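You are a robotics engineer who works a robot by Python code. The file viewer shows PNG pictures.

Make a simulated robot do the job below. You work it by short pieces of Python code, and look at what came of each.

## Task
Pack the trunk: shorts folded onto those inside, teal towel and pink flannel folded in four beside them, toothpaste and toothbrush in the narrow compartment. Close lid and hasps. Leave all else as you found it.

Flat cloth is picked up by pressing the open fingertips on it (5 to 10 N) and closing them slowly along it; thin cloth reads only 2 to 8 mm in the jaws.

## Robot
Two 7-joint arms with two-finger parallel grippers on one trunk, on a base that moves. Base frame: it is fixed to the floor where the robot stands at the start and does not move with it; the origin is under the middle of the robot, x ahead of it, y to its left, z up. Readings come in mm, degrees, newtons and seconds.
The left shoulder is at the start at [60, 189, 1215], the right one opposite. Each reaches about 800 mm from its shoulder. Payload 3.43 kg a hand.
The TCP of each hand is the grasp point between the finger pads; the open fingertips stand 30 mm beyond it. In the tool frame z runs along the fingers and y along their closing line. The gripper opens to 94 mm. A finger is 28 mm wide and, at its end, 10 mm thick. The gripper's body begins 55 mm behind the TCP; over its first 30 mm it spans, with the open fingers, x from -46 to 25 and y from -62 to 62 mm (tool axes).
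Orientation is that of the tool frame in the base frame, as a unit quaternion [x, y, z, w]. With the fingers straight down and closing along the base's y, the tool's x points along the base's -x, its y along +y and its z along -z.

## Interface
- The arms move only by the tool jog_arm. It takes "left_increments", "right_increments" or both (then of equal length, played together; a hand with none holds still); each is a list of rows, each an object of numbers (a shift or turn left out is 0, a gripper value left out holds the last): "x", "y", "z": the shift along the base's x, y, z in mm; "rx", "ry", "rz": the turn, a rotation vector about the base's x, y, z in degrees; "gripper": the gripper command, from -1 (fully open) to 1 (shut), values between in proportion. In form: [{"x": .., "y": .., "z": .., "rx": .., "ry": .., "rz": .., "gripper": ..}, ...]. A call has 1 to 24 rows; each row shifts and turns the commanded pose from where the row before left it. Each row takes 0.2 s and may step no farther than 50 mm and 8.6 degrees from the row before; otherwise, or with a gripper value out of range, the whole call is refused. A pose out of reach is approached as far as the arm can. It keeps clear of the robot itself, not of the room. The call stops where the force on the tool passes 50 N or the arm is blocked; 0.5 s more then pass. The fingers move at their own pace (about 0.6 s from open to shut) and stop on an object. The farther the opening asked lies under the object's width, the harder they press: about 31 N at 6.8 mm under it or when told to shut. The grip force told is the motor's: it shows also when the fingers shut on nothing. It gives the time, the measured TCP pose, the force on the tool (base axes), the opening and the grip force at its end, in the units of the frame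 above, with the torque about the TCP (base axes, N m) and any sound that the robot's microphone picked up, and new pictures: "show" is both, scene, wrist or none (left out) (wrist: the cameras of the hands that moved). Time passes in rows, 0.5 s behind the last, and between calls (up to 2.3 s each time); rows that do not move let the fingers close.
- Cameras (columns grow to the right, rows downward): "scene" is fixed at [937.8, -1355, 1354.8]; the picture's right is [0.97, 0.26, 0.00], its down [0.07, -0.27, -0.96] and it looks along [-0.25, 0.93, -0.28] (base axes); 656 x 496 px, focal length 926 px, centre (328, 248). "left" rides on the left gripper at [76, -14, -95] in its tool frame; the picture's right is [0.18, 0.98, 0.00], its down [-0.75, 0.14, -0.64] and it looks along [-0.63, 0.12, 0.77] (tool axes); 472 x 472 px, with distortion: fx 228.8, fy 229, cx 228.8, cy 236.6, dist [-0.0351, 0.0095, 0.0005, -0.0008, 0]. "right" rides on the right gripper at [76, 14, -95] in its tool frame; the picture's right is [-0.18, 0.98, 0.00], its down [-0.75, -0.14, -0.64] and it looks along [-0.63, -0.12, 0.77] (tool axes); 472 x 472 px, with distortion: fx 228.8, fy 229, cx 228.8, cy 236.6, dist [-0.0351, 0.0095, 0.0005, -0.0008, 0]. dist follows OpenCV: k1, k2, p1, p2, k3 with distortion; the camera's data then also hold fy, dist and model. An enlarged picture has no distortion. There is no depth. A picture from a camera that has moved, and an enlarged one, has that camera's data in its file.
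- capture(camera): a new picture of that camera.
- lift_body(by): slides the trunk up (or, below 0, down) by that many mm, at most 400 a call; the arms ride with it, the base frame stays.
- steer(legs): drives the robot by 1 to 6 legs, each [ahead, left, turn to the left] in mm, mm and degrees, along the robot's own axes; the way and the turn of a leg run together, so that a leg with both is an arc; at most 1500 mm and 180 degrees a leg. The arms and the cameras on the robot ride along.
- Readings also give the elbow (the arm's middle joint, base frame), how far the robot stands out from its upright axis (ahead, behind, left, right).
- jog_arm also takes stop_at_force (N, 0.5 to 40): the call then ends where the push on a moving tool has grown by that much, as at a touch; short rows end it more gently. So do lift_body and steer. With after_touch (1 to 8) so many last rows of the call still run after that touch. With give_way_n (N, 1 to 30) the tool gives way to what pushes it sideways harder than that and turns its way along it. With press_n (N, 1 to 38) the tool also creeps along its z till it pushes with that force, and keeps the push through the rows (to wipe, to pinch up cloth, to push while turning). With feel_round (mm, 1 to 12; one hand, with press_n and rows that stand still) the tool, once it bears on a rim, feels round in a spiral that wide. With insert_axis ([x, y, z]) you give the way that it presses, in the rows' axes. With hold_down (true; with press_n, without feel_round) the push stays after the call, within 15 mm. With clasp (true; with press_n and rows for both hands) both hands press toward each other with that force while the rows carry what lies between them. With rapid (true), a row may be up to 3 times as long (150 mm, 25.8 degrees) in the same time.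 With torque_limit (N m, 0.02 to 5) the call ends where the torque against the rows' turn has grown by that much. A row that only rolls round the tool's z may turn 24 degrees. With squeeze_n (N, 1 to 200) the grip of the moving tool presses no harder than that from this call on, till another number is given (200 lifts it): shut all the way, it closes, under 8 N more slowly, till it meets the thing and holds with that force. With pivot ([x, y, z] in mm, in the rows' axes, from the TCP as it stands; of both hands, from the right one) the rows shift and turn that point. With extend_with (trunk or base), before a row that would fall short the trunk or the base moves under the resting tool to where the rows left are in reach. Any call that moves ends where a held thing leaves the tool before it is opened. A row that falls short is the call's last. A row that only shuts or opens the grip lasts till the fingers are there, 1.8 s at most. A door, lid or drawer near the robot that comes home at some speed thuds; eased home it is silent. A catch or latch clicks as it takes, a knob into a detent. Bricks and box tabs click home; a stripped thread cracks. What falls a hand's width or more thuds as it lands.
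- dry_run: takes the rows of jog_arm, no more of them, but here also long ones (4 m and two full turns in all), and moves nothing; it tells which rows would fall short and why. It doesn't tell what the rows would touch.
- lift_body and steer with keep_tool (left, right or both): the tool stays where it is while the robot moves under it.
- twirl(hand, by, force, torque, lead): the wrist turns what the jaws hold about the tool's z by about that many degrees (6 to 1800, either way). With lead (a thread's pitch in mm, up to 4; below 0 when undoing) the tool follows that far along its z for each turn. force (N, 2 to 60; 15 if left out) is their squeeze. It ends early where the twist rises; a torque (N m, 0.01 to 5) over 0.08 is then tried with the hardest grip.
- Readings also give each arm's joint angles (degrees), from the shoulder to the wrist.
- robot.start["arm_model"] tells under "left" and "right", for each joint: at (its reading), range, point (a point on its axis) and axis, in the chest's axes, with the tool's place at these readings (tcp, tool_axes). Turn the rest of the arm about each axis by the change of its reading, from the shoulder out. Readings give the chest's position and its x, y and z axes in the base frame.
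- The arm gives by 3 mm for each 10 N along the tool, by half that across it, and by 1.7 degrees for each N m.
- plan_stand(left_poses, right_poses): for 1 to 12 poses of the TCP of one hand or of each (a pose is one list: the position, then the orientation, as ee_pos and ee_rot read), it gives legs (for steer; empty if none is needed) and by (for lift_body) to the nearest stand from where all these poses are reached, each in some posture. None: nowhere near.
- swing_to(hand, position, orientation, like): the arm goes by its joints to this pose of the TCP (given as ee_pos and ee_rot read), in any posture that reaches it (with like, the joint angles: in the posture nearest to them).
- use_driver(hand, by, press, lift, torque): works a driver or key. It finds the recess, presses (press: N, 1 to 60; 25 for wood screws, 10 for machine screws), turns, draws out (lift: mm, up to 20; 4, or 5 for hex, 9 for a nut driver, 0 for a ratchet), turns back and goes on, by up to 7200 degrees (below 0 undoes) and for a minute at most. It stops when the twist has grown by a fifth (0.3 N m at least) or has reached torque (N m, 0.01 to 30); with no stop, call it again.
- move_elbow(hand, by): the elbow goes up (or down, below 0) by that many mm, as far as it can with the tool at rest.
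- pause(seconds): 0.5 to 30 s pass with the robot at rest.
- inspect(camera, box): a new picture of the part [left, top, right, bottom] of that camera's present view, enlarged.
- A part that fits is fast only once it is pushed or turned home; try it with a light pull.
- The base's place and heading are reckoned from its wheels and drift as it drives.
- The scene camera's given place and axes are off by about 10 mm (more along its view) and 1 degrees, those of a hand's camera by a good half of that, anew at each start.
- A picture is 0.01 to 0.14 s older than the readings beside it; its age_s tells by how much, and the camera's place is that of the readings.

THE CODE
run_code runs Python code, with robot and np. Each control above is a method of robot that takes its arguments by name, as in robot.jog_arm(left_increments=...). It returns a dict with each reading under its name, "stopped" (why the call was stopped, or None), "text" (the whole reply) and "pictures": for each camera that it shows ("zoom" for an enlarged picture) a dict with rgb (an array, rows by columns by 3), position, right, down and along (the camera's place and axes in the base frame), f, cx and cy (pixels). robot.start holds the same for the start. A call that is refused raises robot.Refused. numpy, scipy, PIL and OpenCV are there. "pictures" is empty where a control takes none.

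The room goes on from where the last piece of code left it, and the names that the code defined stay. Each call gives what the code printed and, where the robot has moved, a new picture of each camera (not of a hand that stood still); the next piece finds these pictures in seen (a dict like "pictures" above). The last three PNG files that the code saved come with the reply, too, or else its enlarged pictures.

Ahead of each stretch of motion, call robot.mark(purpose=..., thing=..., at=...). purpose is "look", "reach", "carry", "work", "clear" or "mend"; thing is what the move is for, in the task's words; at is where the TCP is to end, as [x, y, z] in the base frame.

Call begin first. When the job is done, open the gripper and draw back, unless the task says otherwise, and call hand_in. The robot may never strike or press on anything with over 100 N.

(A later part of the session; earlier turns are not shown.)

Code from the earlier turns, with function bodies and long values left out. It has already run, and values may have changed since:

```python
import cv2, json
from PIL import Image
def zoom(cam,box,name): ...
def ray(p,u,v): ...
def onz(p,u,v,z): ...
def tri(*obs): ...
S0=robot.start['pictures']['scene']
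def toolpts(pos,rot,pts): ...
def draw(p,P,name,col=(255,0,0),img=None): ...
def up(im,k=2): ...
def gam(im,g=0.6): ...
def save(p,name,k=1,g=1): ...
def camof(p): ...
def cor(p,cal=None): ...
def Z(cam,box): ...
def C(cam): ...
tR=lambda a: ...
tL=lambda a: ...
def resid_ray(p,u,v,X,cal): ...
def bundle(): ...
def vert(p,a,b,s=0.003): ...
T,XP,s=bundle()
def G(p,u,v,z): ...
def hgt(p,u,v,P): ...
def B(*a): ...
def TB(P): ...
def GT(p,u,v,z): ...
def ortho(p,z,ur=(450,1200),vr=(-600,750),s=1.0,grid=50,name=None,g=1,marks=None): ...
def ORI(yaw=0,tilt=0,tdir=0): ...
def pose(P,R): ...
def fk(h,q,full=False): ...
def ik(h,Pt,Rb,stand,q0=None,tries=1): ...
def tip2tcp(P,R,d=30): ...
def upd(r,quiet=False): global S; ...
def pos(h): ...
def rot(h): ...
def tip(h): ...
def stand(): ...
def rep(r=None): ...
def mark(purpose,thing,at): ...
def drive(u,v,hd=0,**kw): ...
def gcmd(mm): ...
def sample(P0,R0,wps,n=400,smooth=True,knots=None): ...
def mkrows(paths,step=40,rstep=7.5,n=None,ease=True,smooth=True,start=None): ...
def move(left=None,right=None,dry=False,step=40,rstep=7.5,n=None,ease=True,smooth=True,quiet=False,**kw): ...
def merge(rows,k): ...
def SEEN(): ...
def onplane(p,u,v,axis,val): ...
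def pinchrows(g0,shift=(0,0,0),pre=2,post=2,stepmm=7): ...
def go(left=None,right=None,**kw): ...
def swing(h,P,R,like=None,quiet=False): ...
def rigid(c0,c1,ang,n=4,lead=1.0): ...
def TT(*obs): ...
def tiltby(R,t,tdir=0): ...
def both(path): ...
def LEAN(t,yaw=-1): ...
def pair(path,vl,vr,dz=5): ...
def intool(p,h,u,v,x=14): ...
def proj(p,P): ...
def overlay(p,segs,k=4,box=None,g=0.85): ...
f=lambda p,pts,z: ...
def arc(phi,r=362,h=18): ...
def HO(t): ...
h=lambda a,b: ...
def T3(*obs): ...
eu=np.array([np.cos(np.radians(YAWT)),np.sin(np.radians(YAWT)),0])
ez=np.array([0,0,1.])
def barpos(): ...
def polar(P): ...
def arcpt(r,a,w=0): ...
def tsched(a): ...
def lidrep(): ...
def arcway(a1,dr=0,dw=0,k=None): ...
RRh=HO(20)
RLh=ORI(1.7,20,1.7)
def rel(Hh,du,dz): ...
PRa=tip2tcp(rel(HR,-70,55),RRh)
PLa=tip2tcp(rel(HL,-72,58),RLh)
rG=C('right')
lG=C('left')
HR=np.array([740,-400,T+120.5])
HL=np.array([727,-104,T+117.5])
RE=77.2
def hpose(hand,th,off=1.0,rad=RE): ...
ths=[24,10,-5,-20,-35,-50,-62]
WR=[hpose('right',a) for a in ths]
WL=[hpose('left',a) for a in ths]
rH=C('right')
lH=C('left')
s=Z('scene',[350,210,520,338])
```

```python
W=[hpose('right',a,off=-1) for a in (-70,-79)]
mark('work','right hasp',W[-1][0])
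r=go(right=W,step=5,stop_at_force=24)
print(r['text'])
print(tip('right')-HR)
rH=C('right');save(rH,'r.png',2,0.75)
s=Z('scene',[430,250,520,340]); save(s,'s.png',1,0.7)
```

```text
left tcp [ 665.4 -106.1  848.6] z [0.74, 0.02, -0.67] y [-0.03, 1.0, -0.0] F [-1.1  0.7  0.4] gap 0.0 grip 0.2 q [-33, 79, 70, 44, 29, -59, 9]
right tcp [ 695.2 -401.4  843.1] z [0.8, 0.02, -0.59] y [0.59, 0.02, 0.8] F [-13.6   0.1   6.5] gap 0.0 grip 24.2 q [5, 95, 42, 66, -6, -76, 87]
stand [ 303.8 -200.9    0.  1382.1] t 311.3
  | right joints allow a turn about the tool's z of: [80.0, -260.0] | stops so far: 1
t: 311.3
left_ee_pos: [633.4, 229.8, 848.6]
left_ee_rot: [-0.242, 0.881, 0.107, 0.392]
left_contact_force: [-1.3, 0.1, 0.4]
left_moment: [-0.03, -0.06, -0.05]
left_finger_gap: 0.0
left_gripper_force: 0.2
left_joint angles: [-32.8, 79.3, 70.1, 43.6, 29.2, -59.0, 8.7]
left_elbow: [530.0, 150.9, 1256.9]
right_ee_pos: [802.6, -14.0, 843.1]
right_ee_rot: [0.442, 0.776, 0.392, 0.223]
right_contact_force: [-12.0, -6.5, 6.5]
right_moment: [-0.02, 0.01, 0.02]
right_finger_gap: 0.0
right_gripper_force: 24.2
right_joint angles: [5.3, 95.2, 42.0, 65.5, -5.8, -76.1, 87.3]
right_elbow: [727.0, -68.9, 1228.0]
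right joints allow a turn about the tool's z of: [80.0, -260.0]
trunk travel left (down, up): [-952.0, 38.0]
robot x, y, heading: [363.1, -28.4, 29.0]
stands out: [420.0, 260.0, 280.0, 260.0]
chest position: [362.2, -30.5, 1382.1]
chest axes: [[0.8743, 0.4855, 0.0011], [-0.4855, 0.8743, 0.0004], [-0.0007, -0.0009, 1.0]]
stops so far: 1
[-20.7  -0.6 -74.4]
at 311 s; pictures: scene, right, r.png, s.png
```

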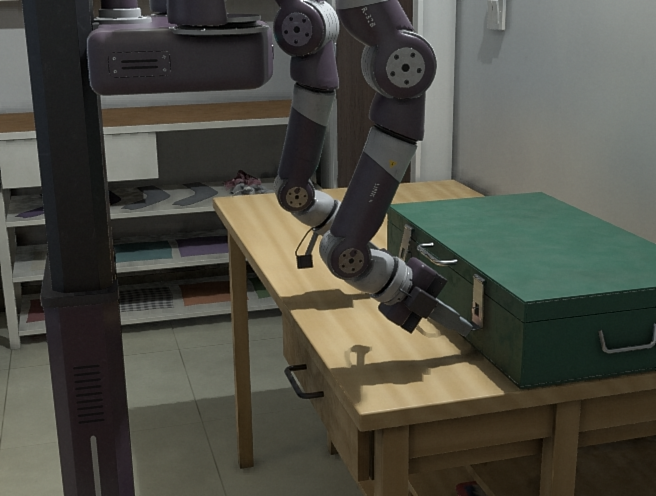

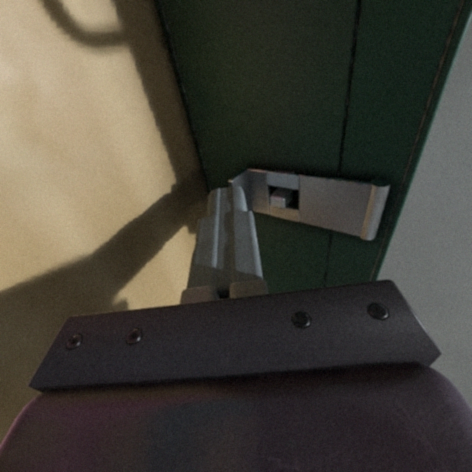

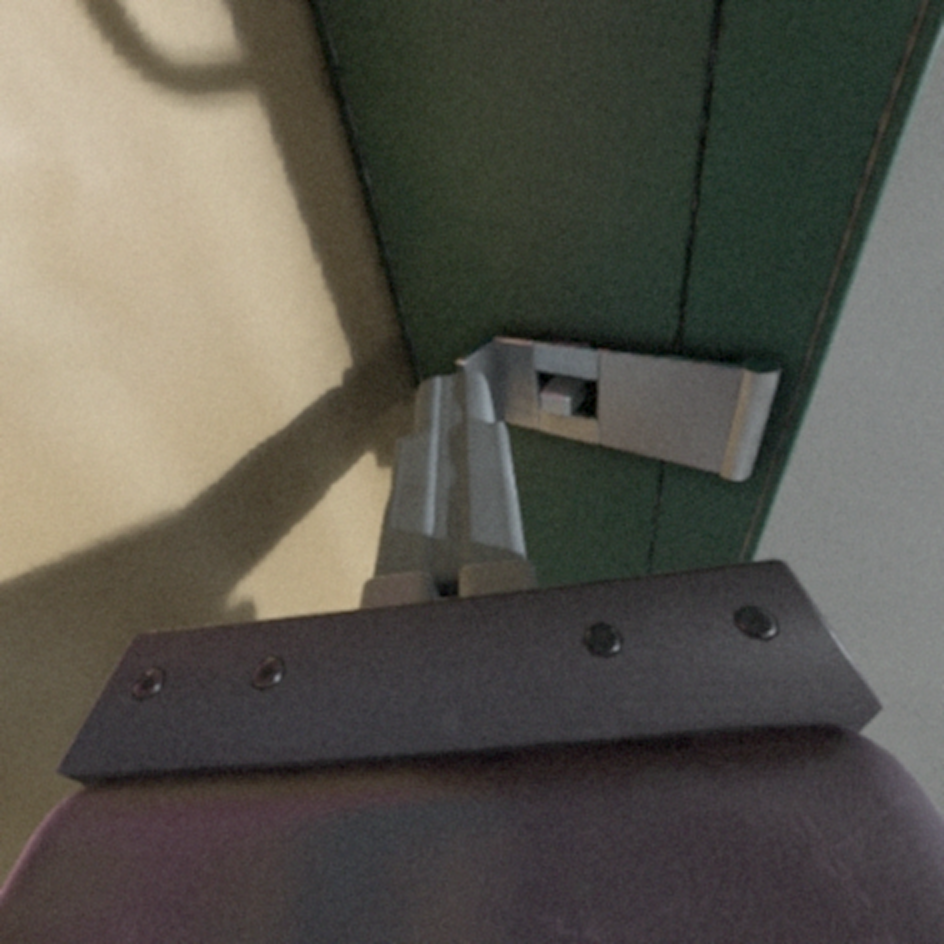

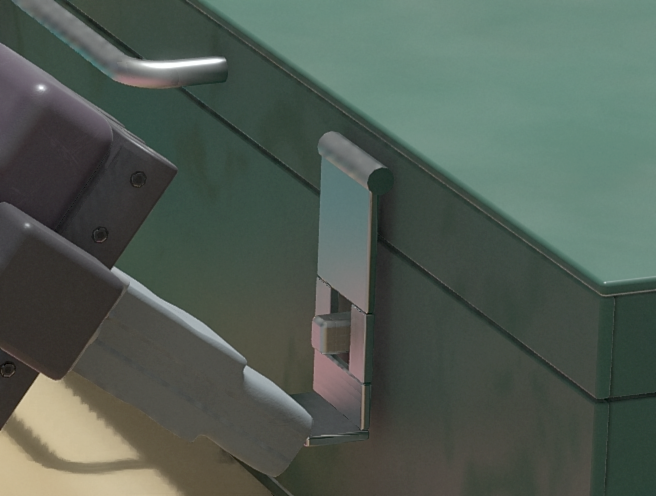

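```python
sI=s
for k,(a,b) in {'barrel':(379,181),'plate side top':(374,200),'plate side bot':(366,428),'lip end':(307,440)}.items(): print(k,np.round(onplane(sI,a,b,1,-418)-[0,0,T],1))
print('corner',np.round(onplane(sI,612,300,1,-543)-[0,0,T],1),np.round(onplane(sI,607,490,1,-543)-[0,0,T],1))
z2_=Z('scene',[455,268,505,335]);save(z2_,'z.png',2,0.6)
sc=C('scene')
a=cv2.cvtColor(sc['rgb'],cv2.COLOR_RGB2GRAY).astype(np.float32);b=cv2.cvtColor(S0['rgb'],cv2.COLOR_RGB2GRAY).astype(np.float32)
for nm,(x0,y0,x1,y1) in {'side handle':(585,322,656,365),'front corner':(500,355,560,400)}.items():
    print(nm,cv2.phaseCorrelate(b[y0:y1,x0:x1],a[y0:y1,x0:x1]))
```

```text
barrel [ 744.9 -418.   113.5]
plate side top [ 743.6 -418.   108.1]
plate side bot [ 743.8 -418.    40.7]
lip end [ 726.  -418.    39.3]
corner [ 750.5 -543.   122.6] [ 751.9 -543.    70.8]
side handle ((0.1435011935055286, 0.4761357617101254), 1.0140183866759878)
front corner ((-0.23913706706392546, 0.0633233885114386), 0.5980310231667978)
at 311 s; pictures: z.png
```

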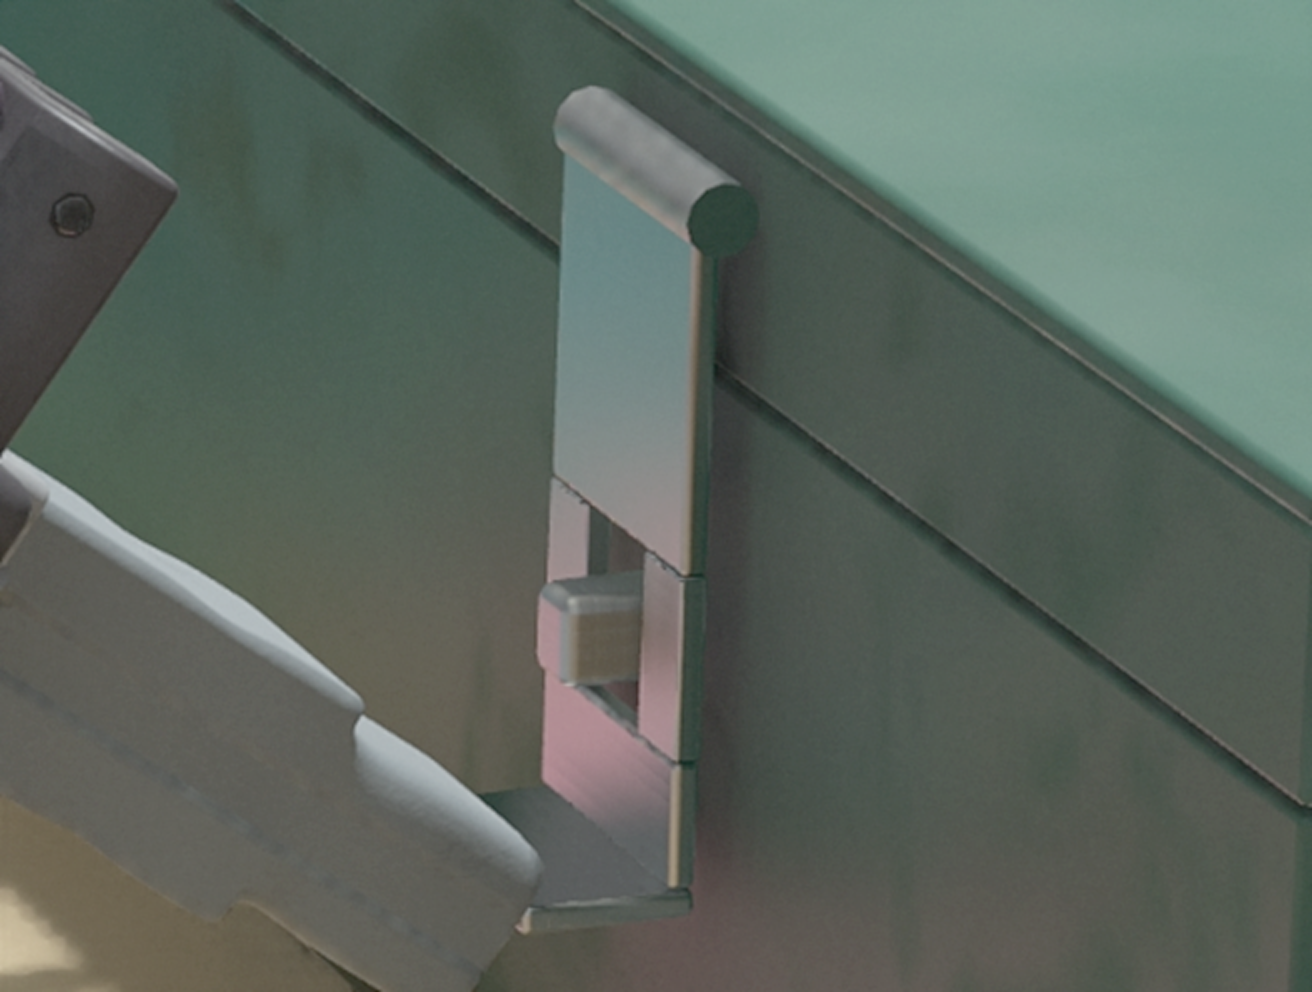

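```python
z3_=Z('scene',[460,270,580,392]);save(z3_,'z.png',2,0.55)
g_=gam(z3_['rgb'],0.55).astype(float)
print(g_.shape)
for y in range(150,480,30):
    row=g_[y-2:y+3,335:385].mean((0,2));dx=np.diff(cv2.GaussianBlur(row[None],(5,1),0)[0]);print(y,335+np.argmin(dx)+.5,round(dx.min(),1),np.round(onplane(z3_,335+np.argmin(dx)+.5,y,1,-543)-[0,0,T],1))
g2=gam(z2_['rgb'],0.6).astype(float)
for y in range(135,440,30):
    x0=int(338-(y-135)*0.03);row=g2[y-2:y+3,x0+5:x0+19].mean((0,2));dx=np.diff(row);x=x0+5+np.argmin(dx)+.5;print(y,x,round(dx.min(),1),np.round(onplane(z2_,x,y,1,-418)-[0,0,T],1))
```

```text
(496, 656, 3)
150 355.5 -5.8 [ 751.1 -543.   118.9]
180 343.5 -3.6 [ 747.1 -543.   108.4]
210 351.5 -7.0 [ 750.8 -543.    97. ]
240 340.5 -4.1 [ 747.2 -543.    86.3]
270 338.5 -5.3 [ 747.  -543.    75.2]
300 337.5 -5.6 [ 747.2 -543.    64. ]
330 336.5 -2.9 [ 747.4 -543.    52.8]
360 343.5 -2.9 [ 750.7 -543.    41. ]
390 342.5 -5.7 [ 751.  -543.    29.6]
420 340.5 -3.3 [ 750.8 -543.    18.2]
450 339.5 -4.0 [ 751.  -543.     6.7]
135 349.5 -18.3 [ 742.9 -418.   108.2]
165 348.5 -15.1 [ 742.9 -418.   101.7]
195 346.5 -16.6 [ 742.7 -418.    95.2]
225 345.5 -22.1 [ 742.7 -418.    88.6]
255 344.5 -24.9 [ 742.8 -418.    82.1]
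285 344.5 -26.5 [ 743.  -418.    75.4]
315 341.5 -39.5 [ 742.6 -418.    68.9]
345 340.5 -34.9 [ 742.6 -418.    62.3]
375 338.5 -35.0 [ 742.4 -418.    55.6]
405 339.5 -22.7 [ 742.9 -418.    48.9]
435 338.5 -29.6 [ 743.  -418.    42.2]
at 311 s; pictures: z.png
```

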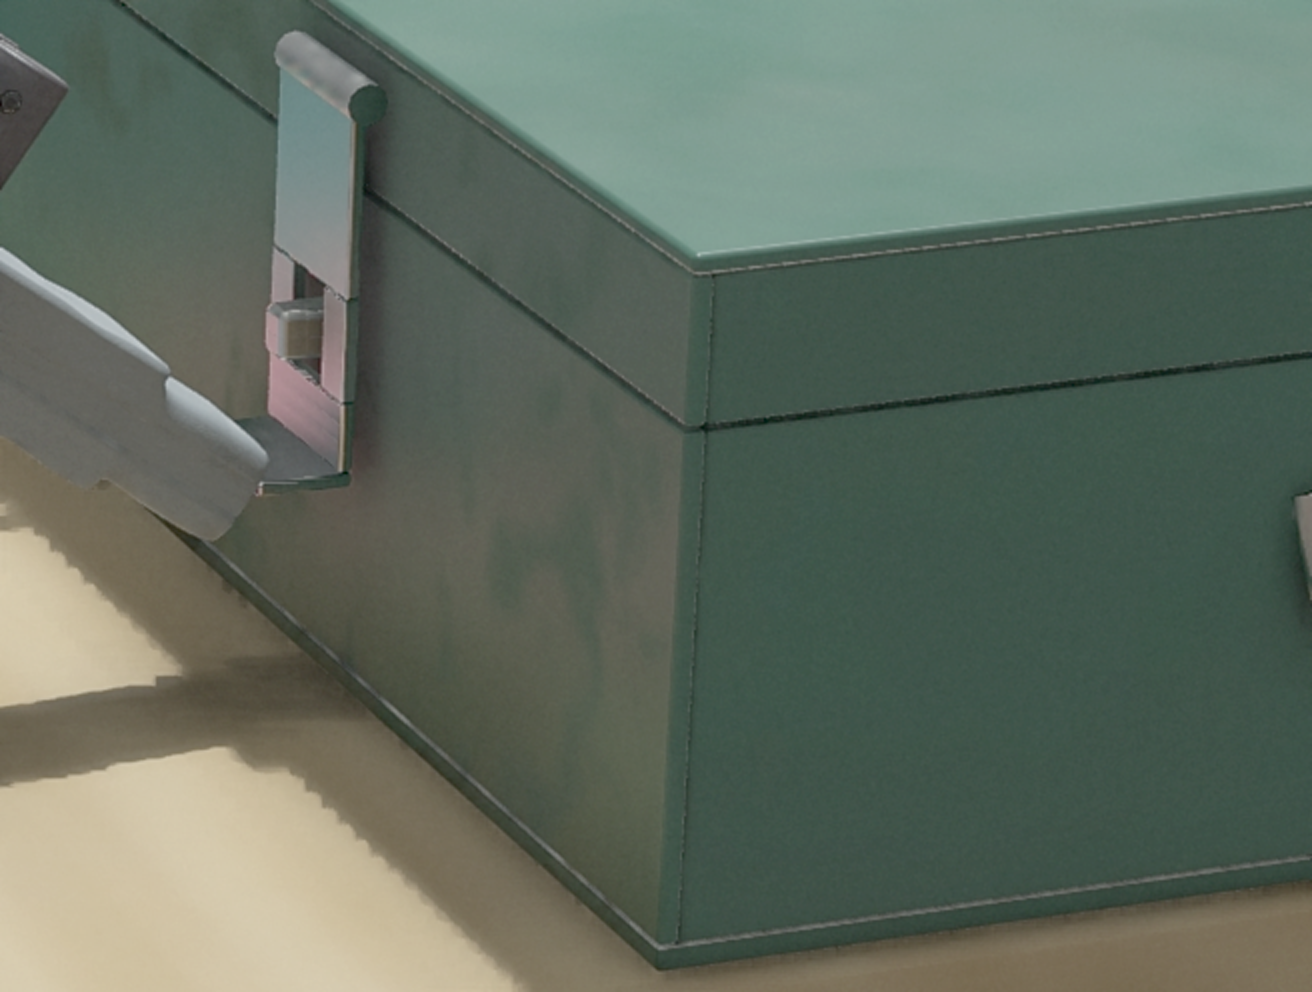

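```python
W=[hpose('left',a,off=0.5,rad=RE-0.5) for a in (-70,-79)]
mark('work','left hasp',W[-1][0])
r=go(left=W,step=5,stop_at_force=24)
print(tip('left')-HL)
lI=C('left');save(lI,'l.png',2,0.7)
s=Z('scene',[370,210,450,270]); save(s,'s.png',1,0.7)
```

```text
left tcp [ 682.5 -105.1  840.6] z [0.81, 0.02, -0.59] y [-0.03, 1.0, 0.01] F [-13.5  -1.9   8.4] gap 0.0 grip 0.0 q [-32, 87, 66, 38, 30, -63, 6]
right tcp [ 699.2 -401.7  843.3] z [0.81, 0.02, -0.59] y [0.59, 0.02, 0.81] F [-5.1  1.   3.9] gap 0.0 grip 24.0 q [5, 95, 42, 65, -6, -76, 87]
stand [ 303.8 -200.9    0.1 1382.1] t 312.9
  | left joints allow a turn about the tool's z of: [180.0, -60.0] | stops so far: 1
[-20.2  -0.3 -73.7]
at 313 s; pictures: scene, right, left, l.png, s.png
```

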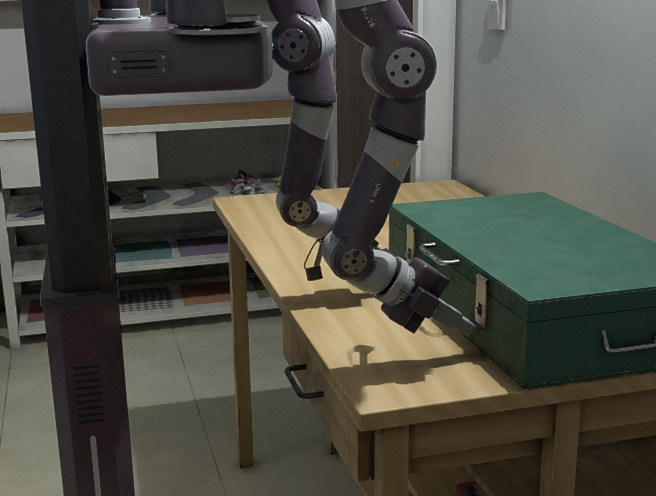

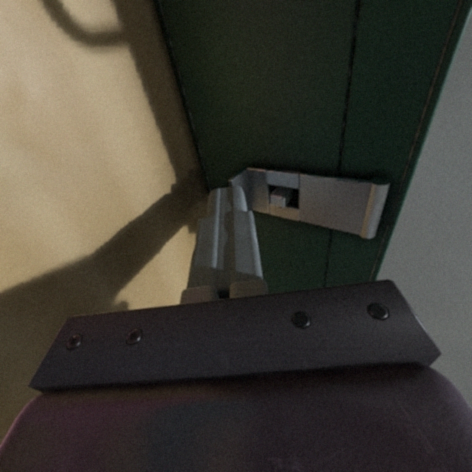

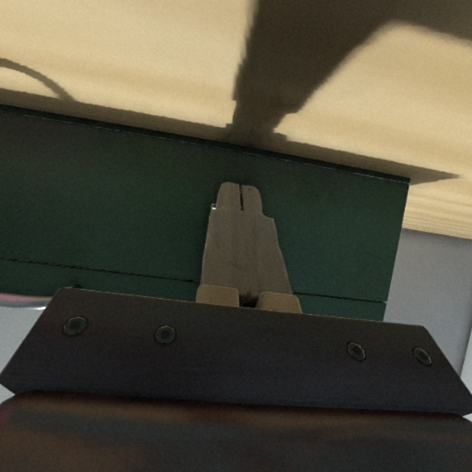

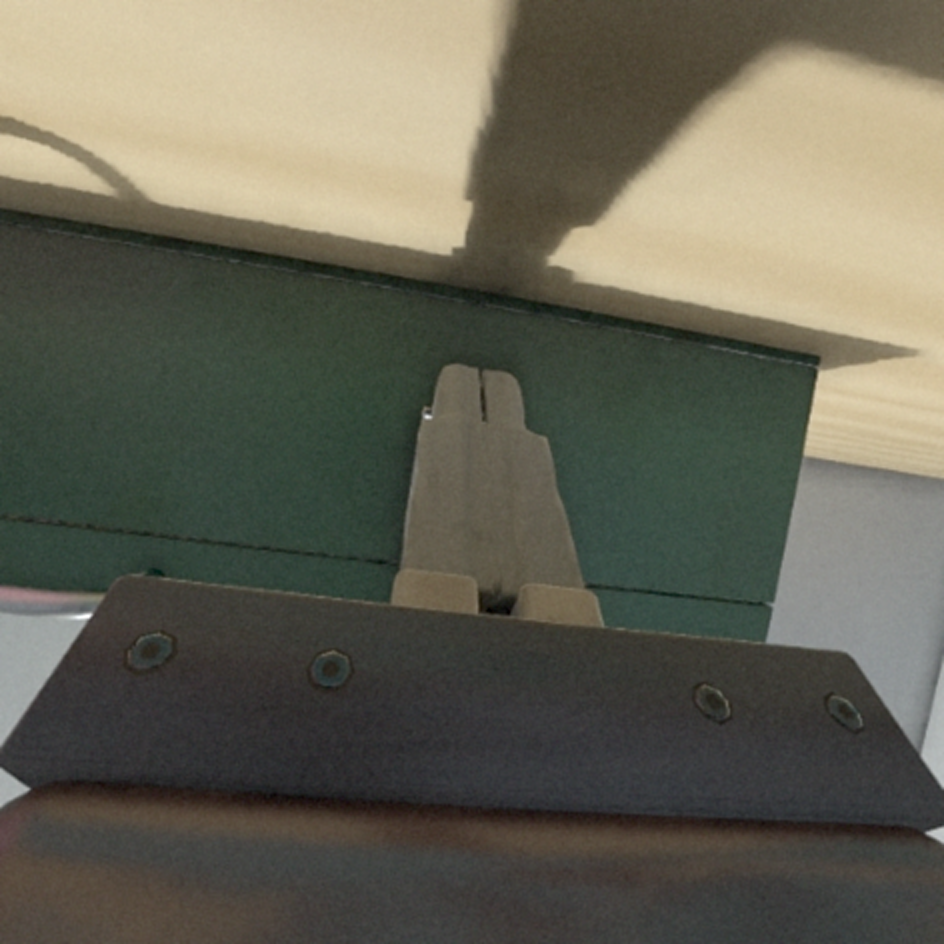

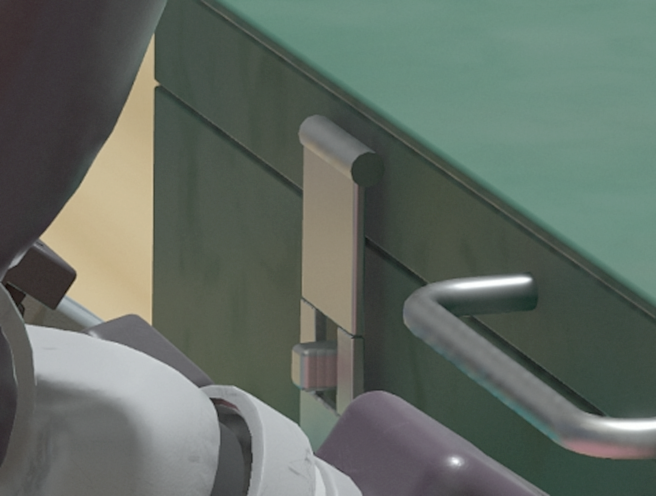

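```python
WL=[(pos('left')+[-36,0,20],ORI(1.7,50,1.7),0),((622,-90,T+150),ORI(1.7,34,1.7),94),((622,-80,T+225),ORI(1.7,24,1.7),94)]
WR=[(pos('right')+[-36,0,20],HO(50),0),((630,-408,T+160),HO(34),94),((628,-412,T+245),HO(24),94)]
mark('clear','trunk',WR[-1][0])
r=go(left=WL,right=WR,step=36)
r=upd(robot.pause(seconds=1.5),True)
s=Z('scene',[375,205,545,355]); save(s,'s.png',2,0.65)
lJ=C('left');save(lJ,'l.png',2,0.7)
rJ=C('right');save(rJ,'r.png',2,0.7)
```

```text
left tcp [ 629.8  -79.7 1000.9] z [0.41, 0.01, -0.91] y [-0.03, 1.0, -0.0] F [-0.3  0.1 -0.5] gap 94.1 grip 0.0 q [-21, 25, 76, 90, 16, -35, 8]
right tcp [ 631.7 -411.  1022.4] z [0.4, 0.01, -0.92] y [0.92, 0.04, 0.4] F [ 0.1  0.3 -0.3] gap 94.1 grip 0.0 q [7, 43, 45, 117, -4, -49, 84]
stand [ 303.8 -200.9    0.1 1382. ] t 314.8
  | left joints allow a turn about the tool's z of: [180.0, -170.0] | right joints allow a turn about the tool's z of: [80.0, -250.0] | stops so far: 1
at 316 s; pictures: scene, right, left, s.png, l.png, r.png
```

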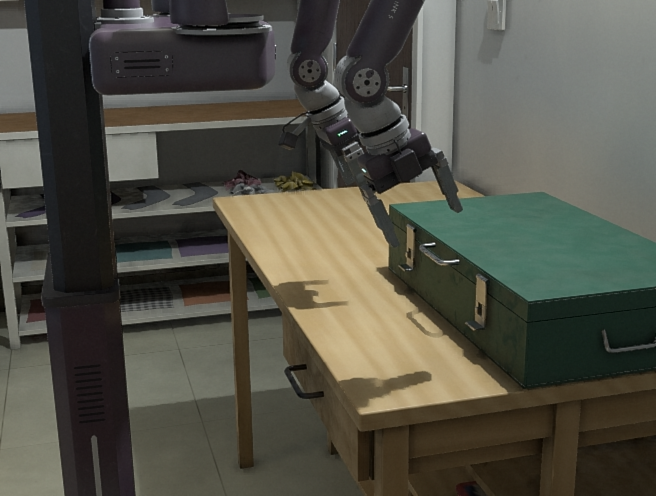

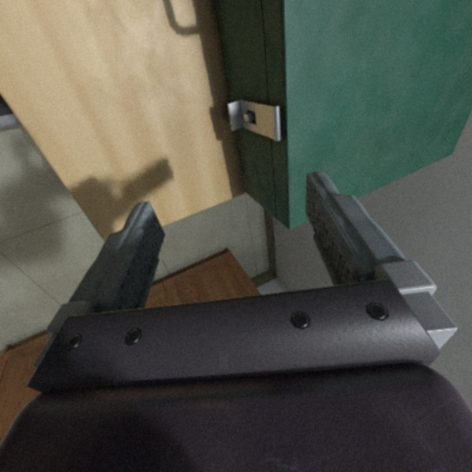

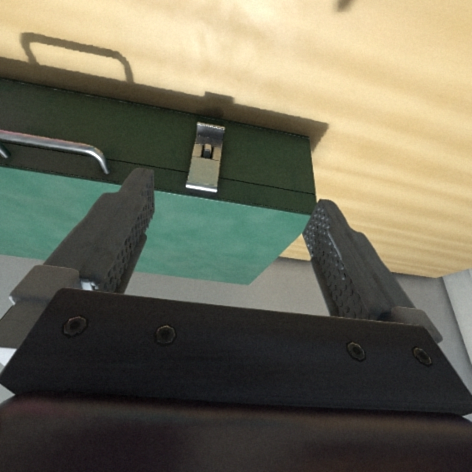

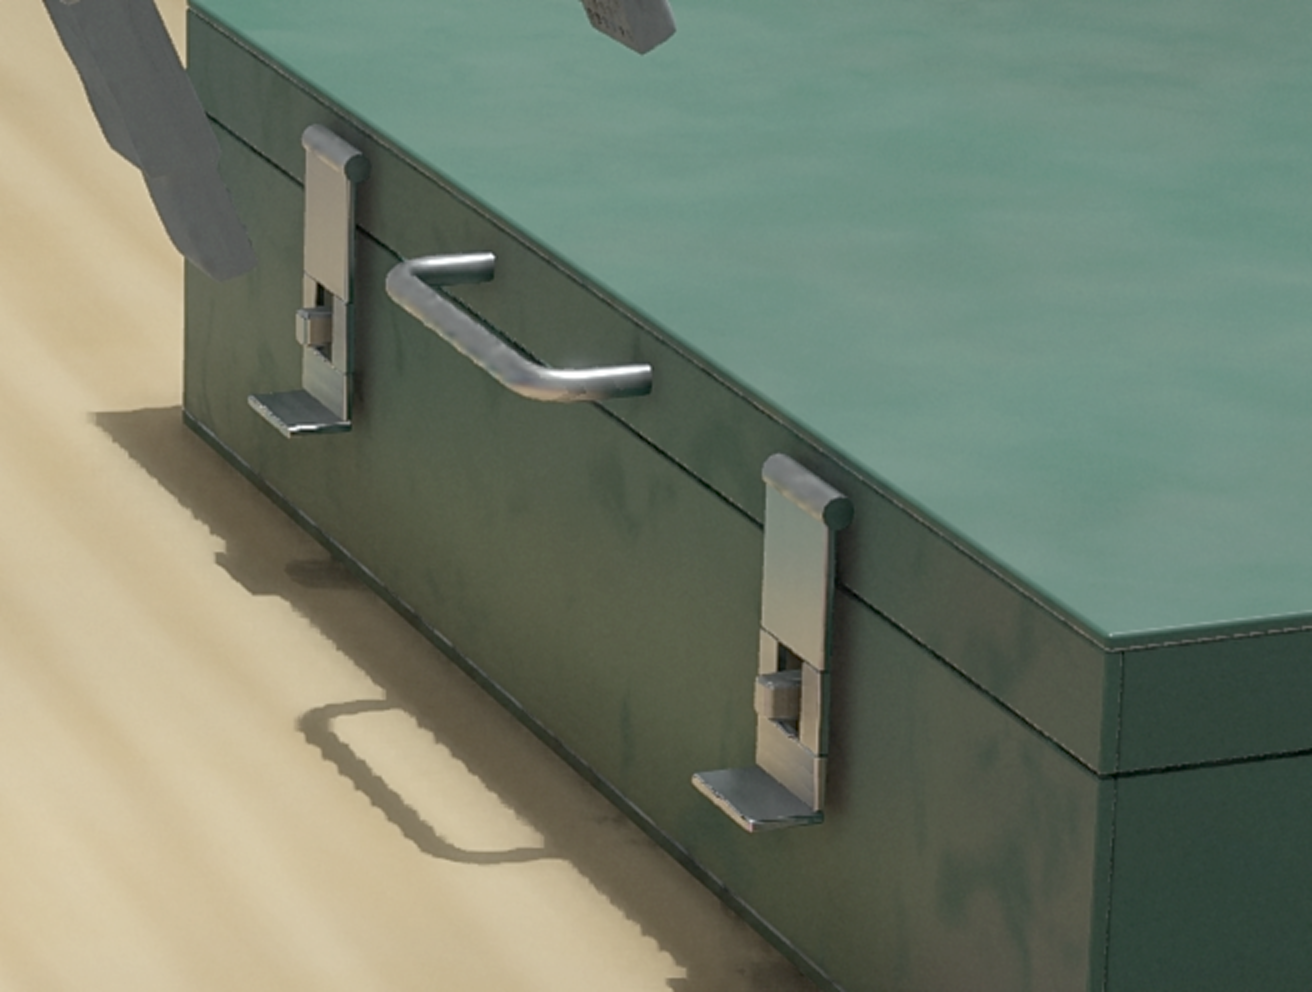

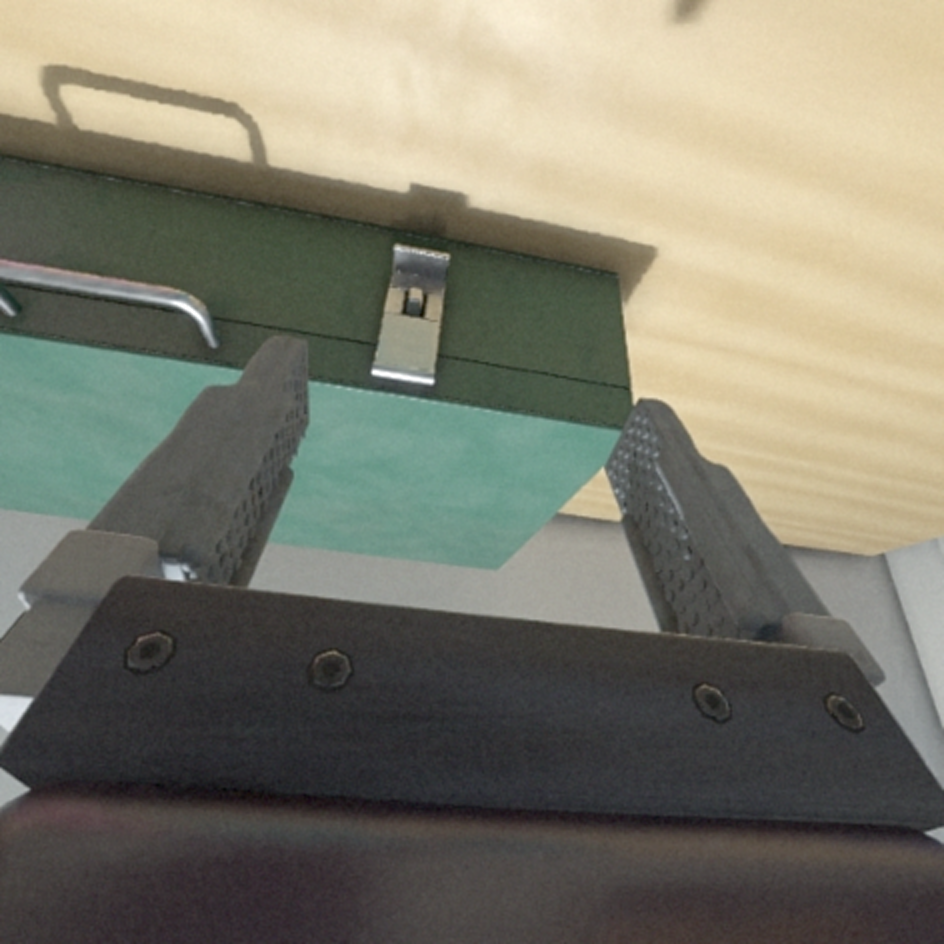

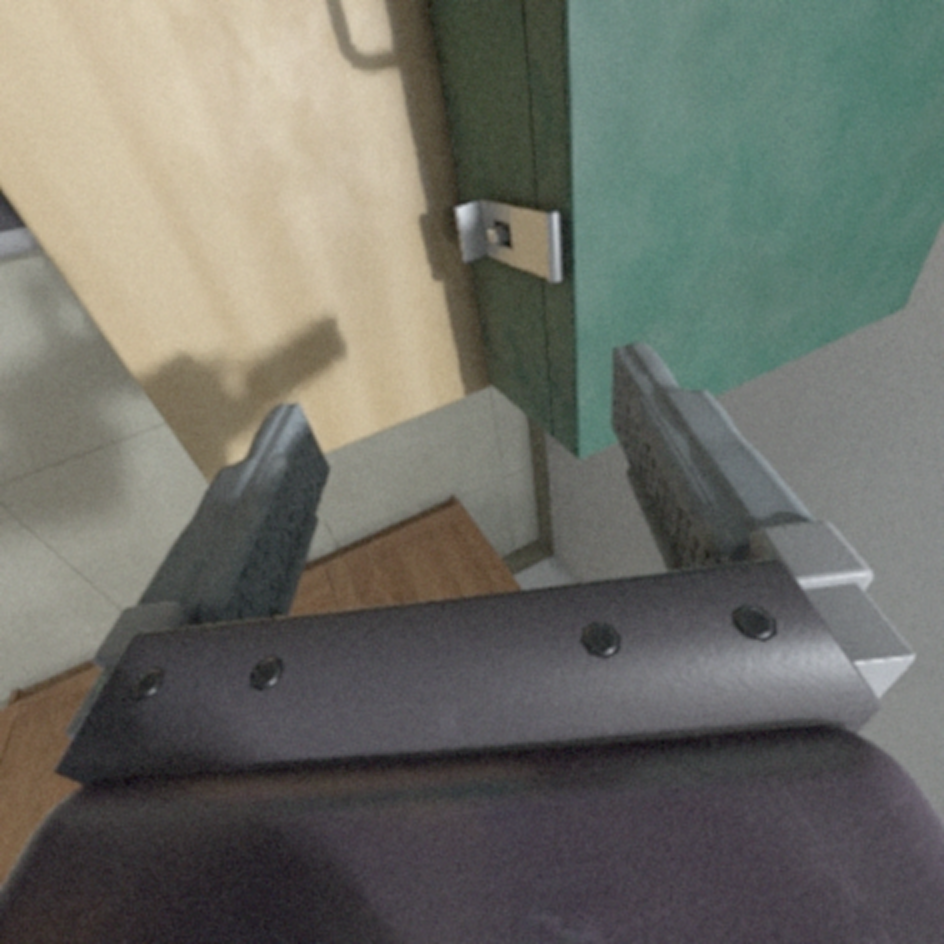

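```python
sc=C('scene')
Image.fromarray(np.hstack([gam(S0['rgb'],0.8),gam(sc['rgb'],0.8)])).save('cmp.png')
a=cv2.cvtColor(sc['rgb'],cv2.COLOR_RGB2GRAY).astype(np.float32);b=cv2.cvtColor(S0['rgb'],cv2.COLOR_RGB2GRAY).astype(np.float32)
for nm,(x0,y0,x1,y1) in {'trunk side handle':(585,322,656,365),'table drawer handle':(275,355,335,410)}.items():
    print(nm,cv2.phaseCorrelate(b[y0:y1,x0:x1].copy(),a[y0:y1,x0:x1].copy()))
```

```text
trunk side handle ((3.31674165688797, -0.23792461965448197), 0.8481749575815083)
table drawer handle ((-0.04405444476463316, 0.039350195191346415), 0.9620610703362359)
at 316 s; pictures: cmp.png
```

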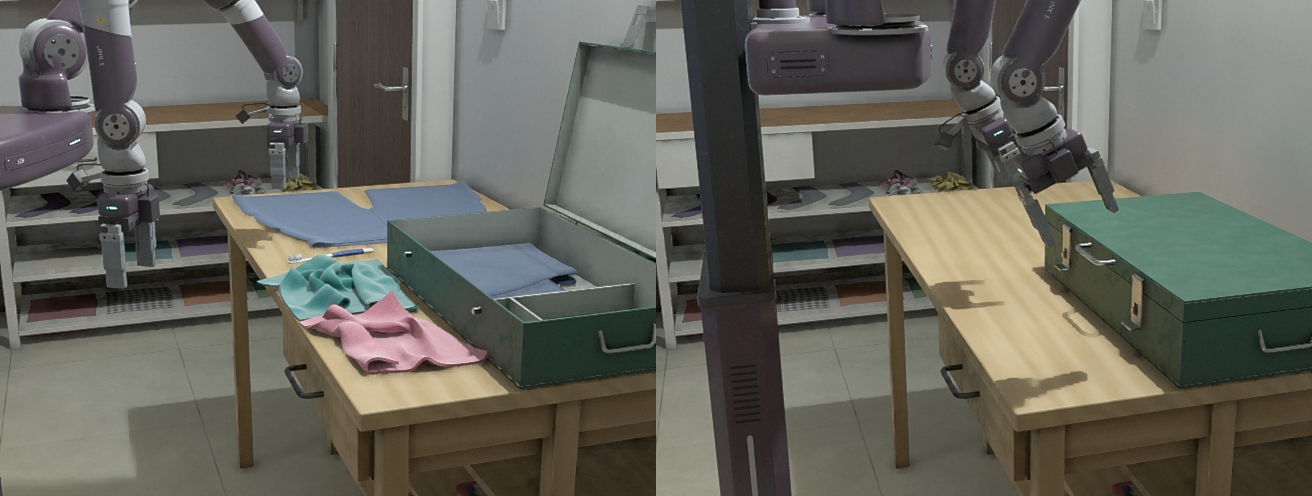

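Request:
hand_in()

```text
Handed in.
```

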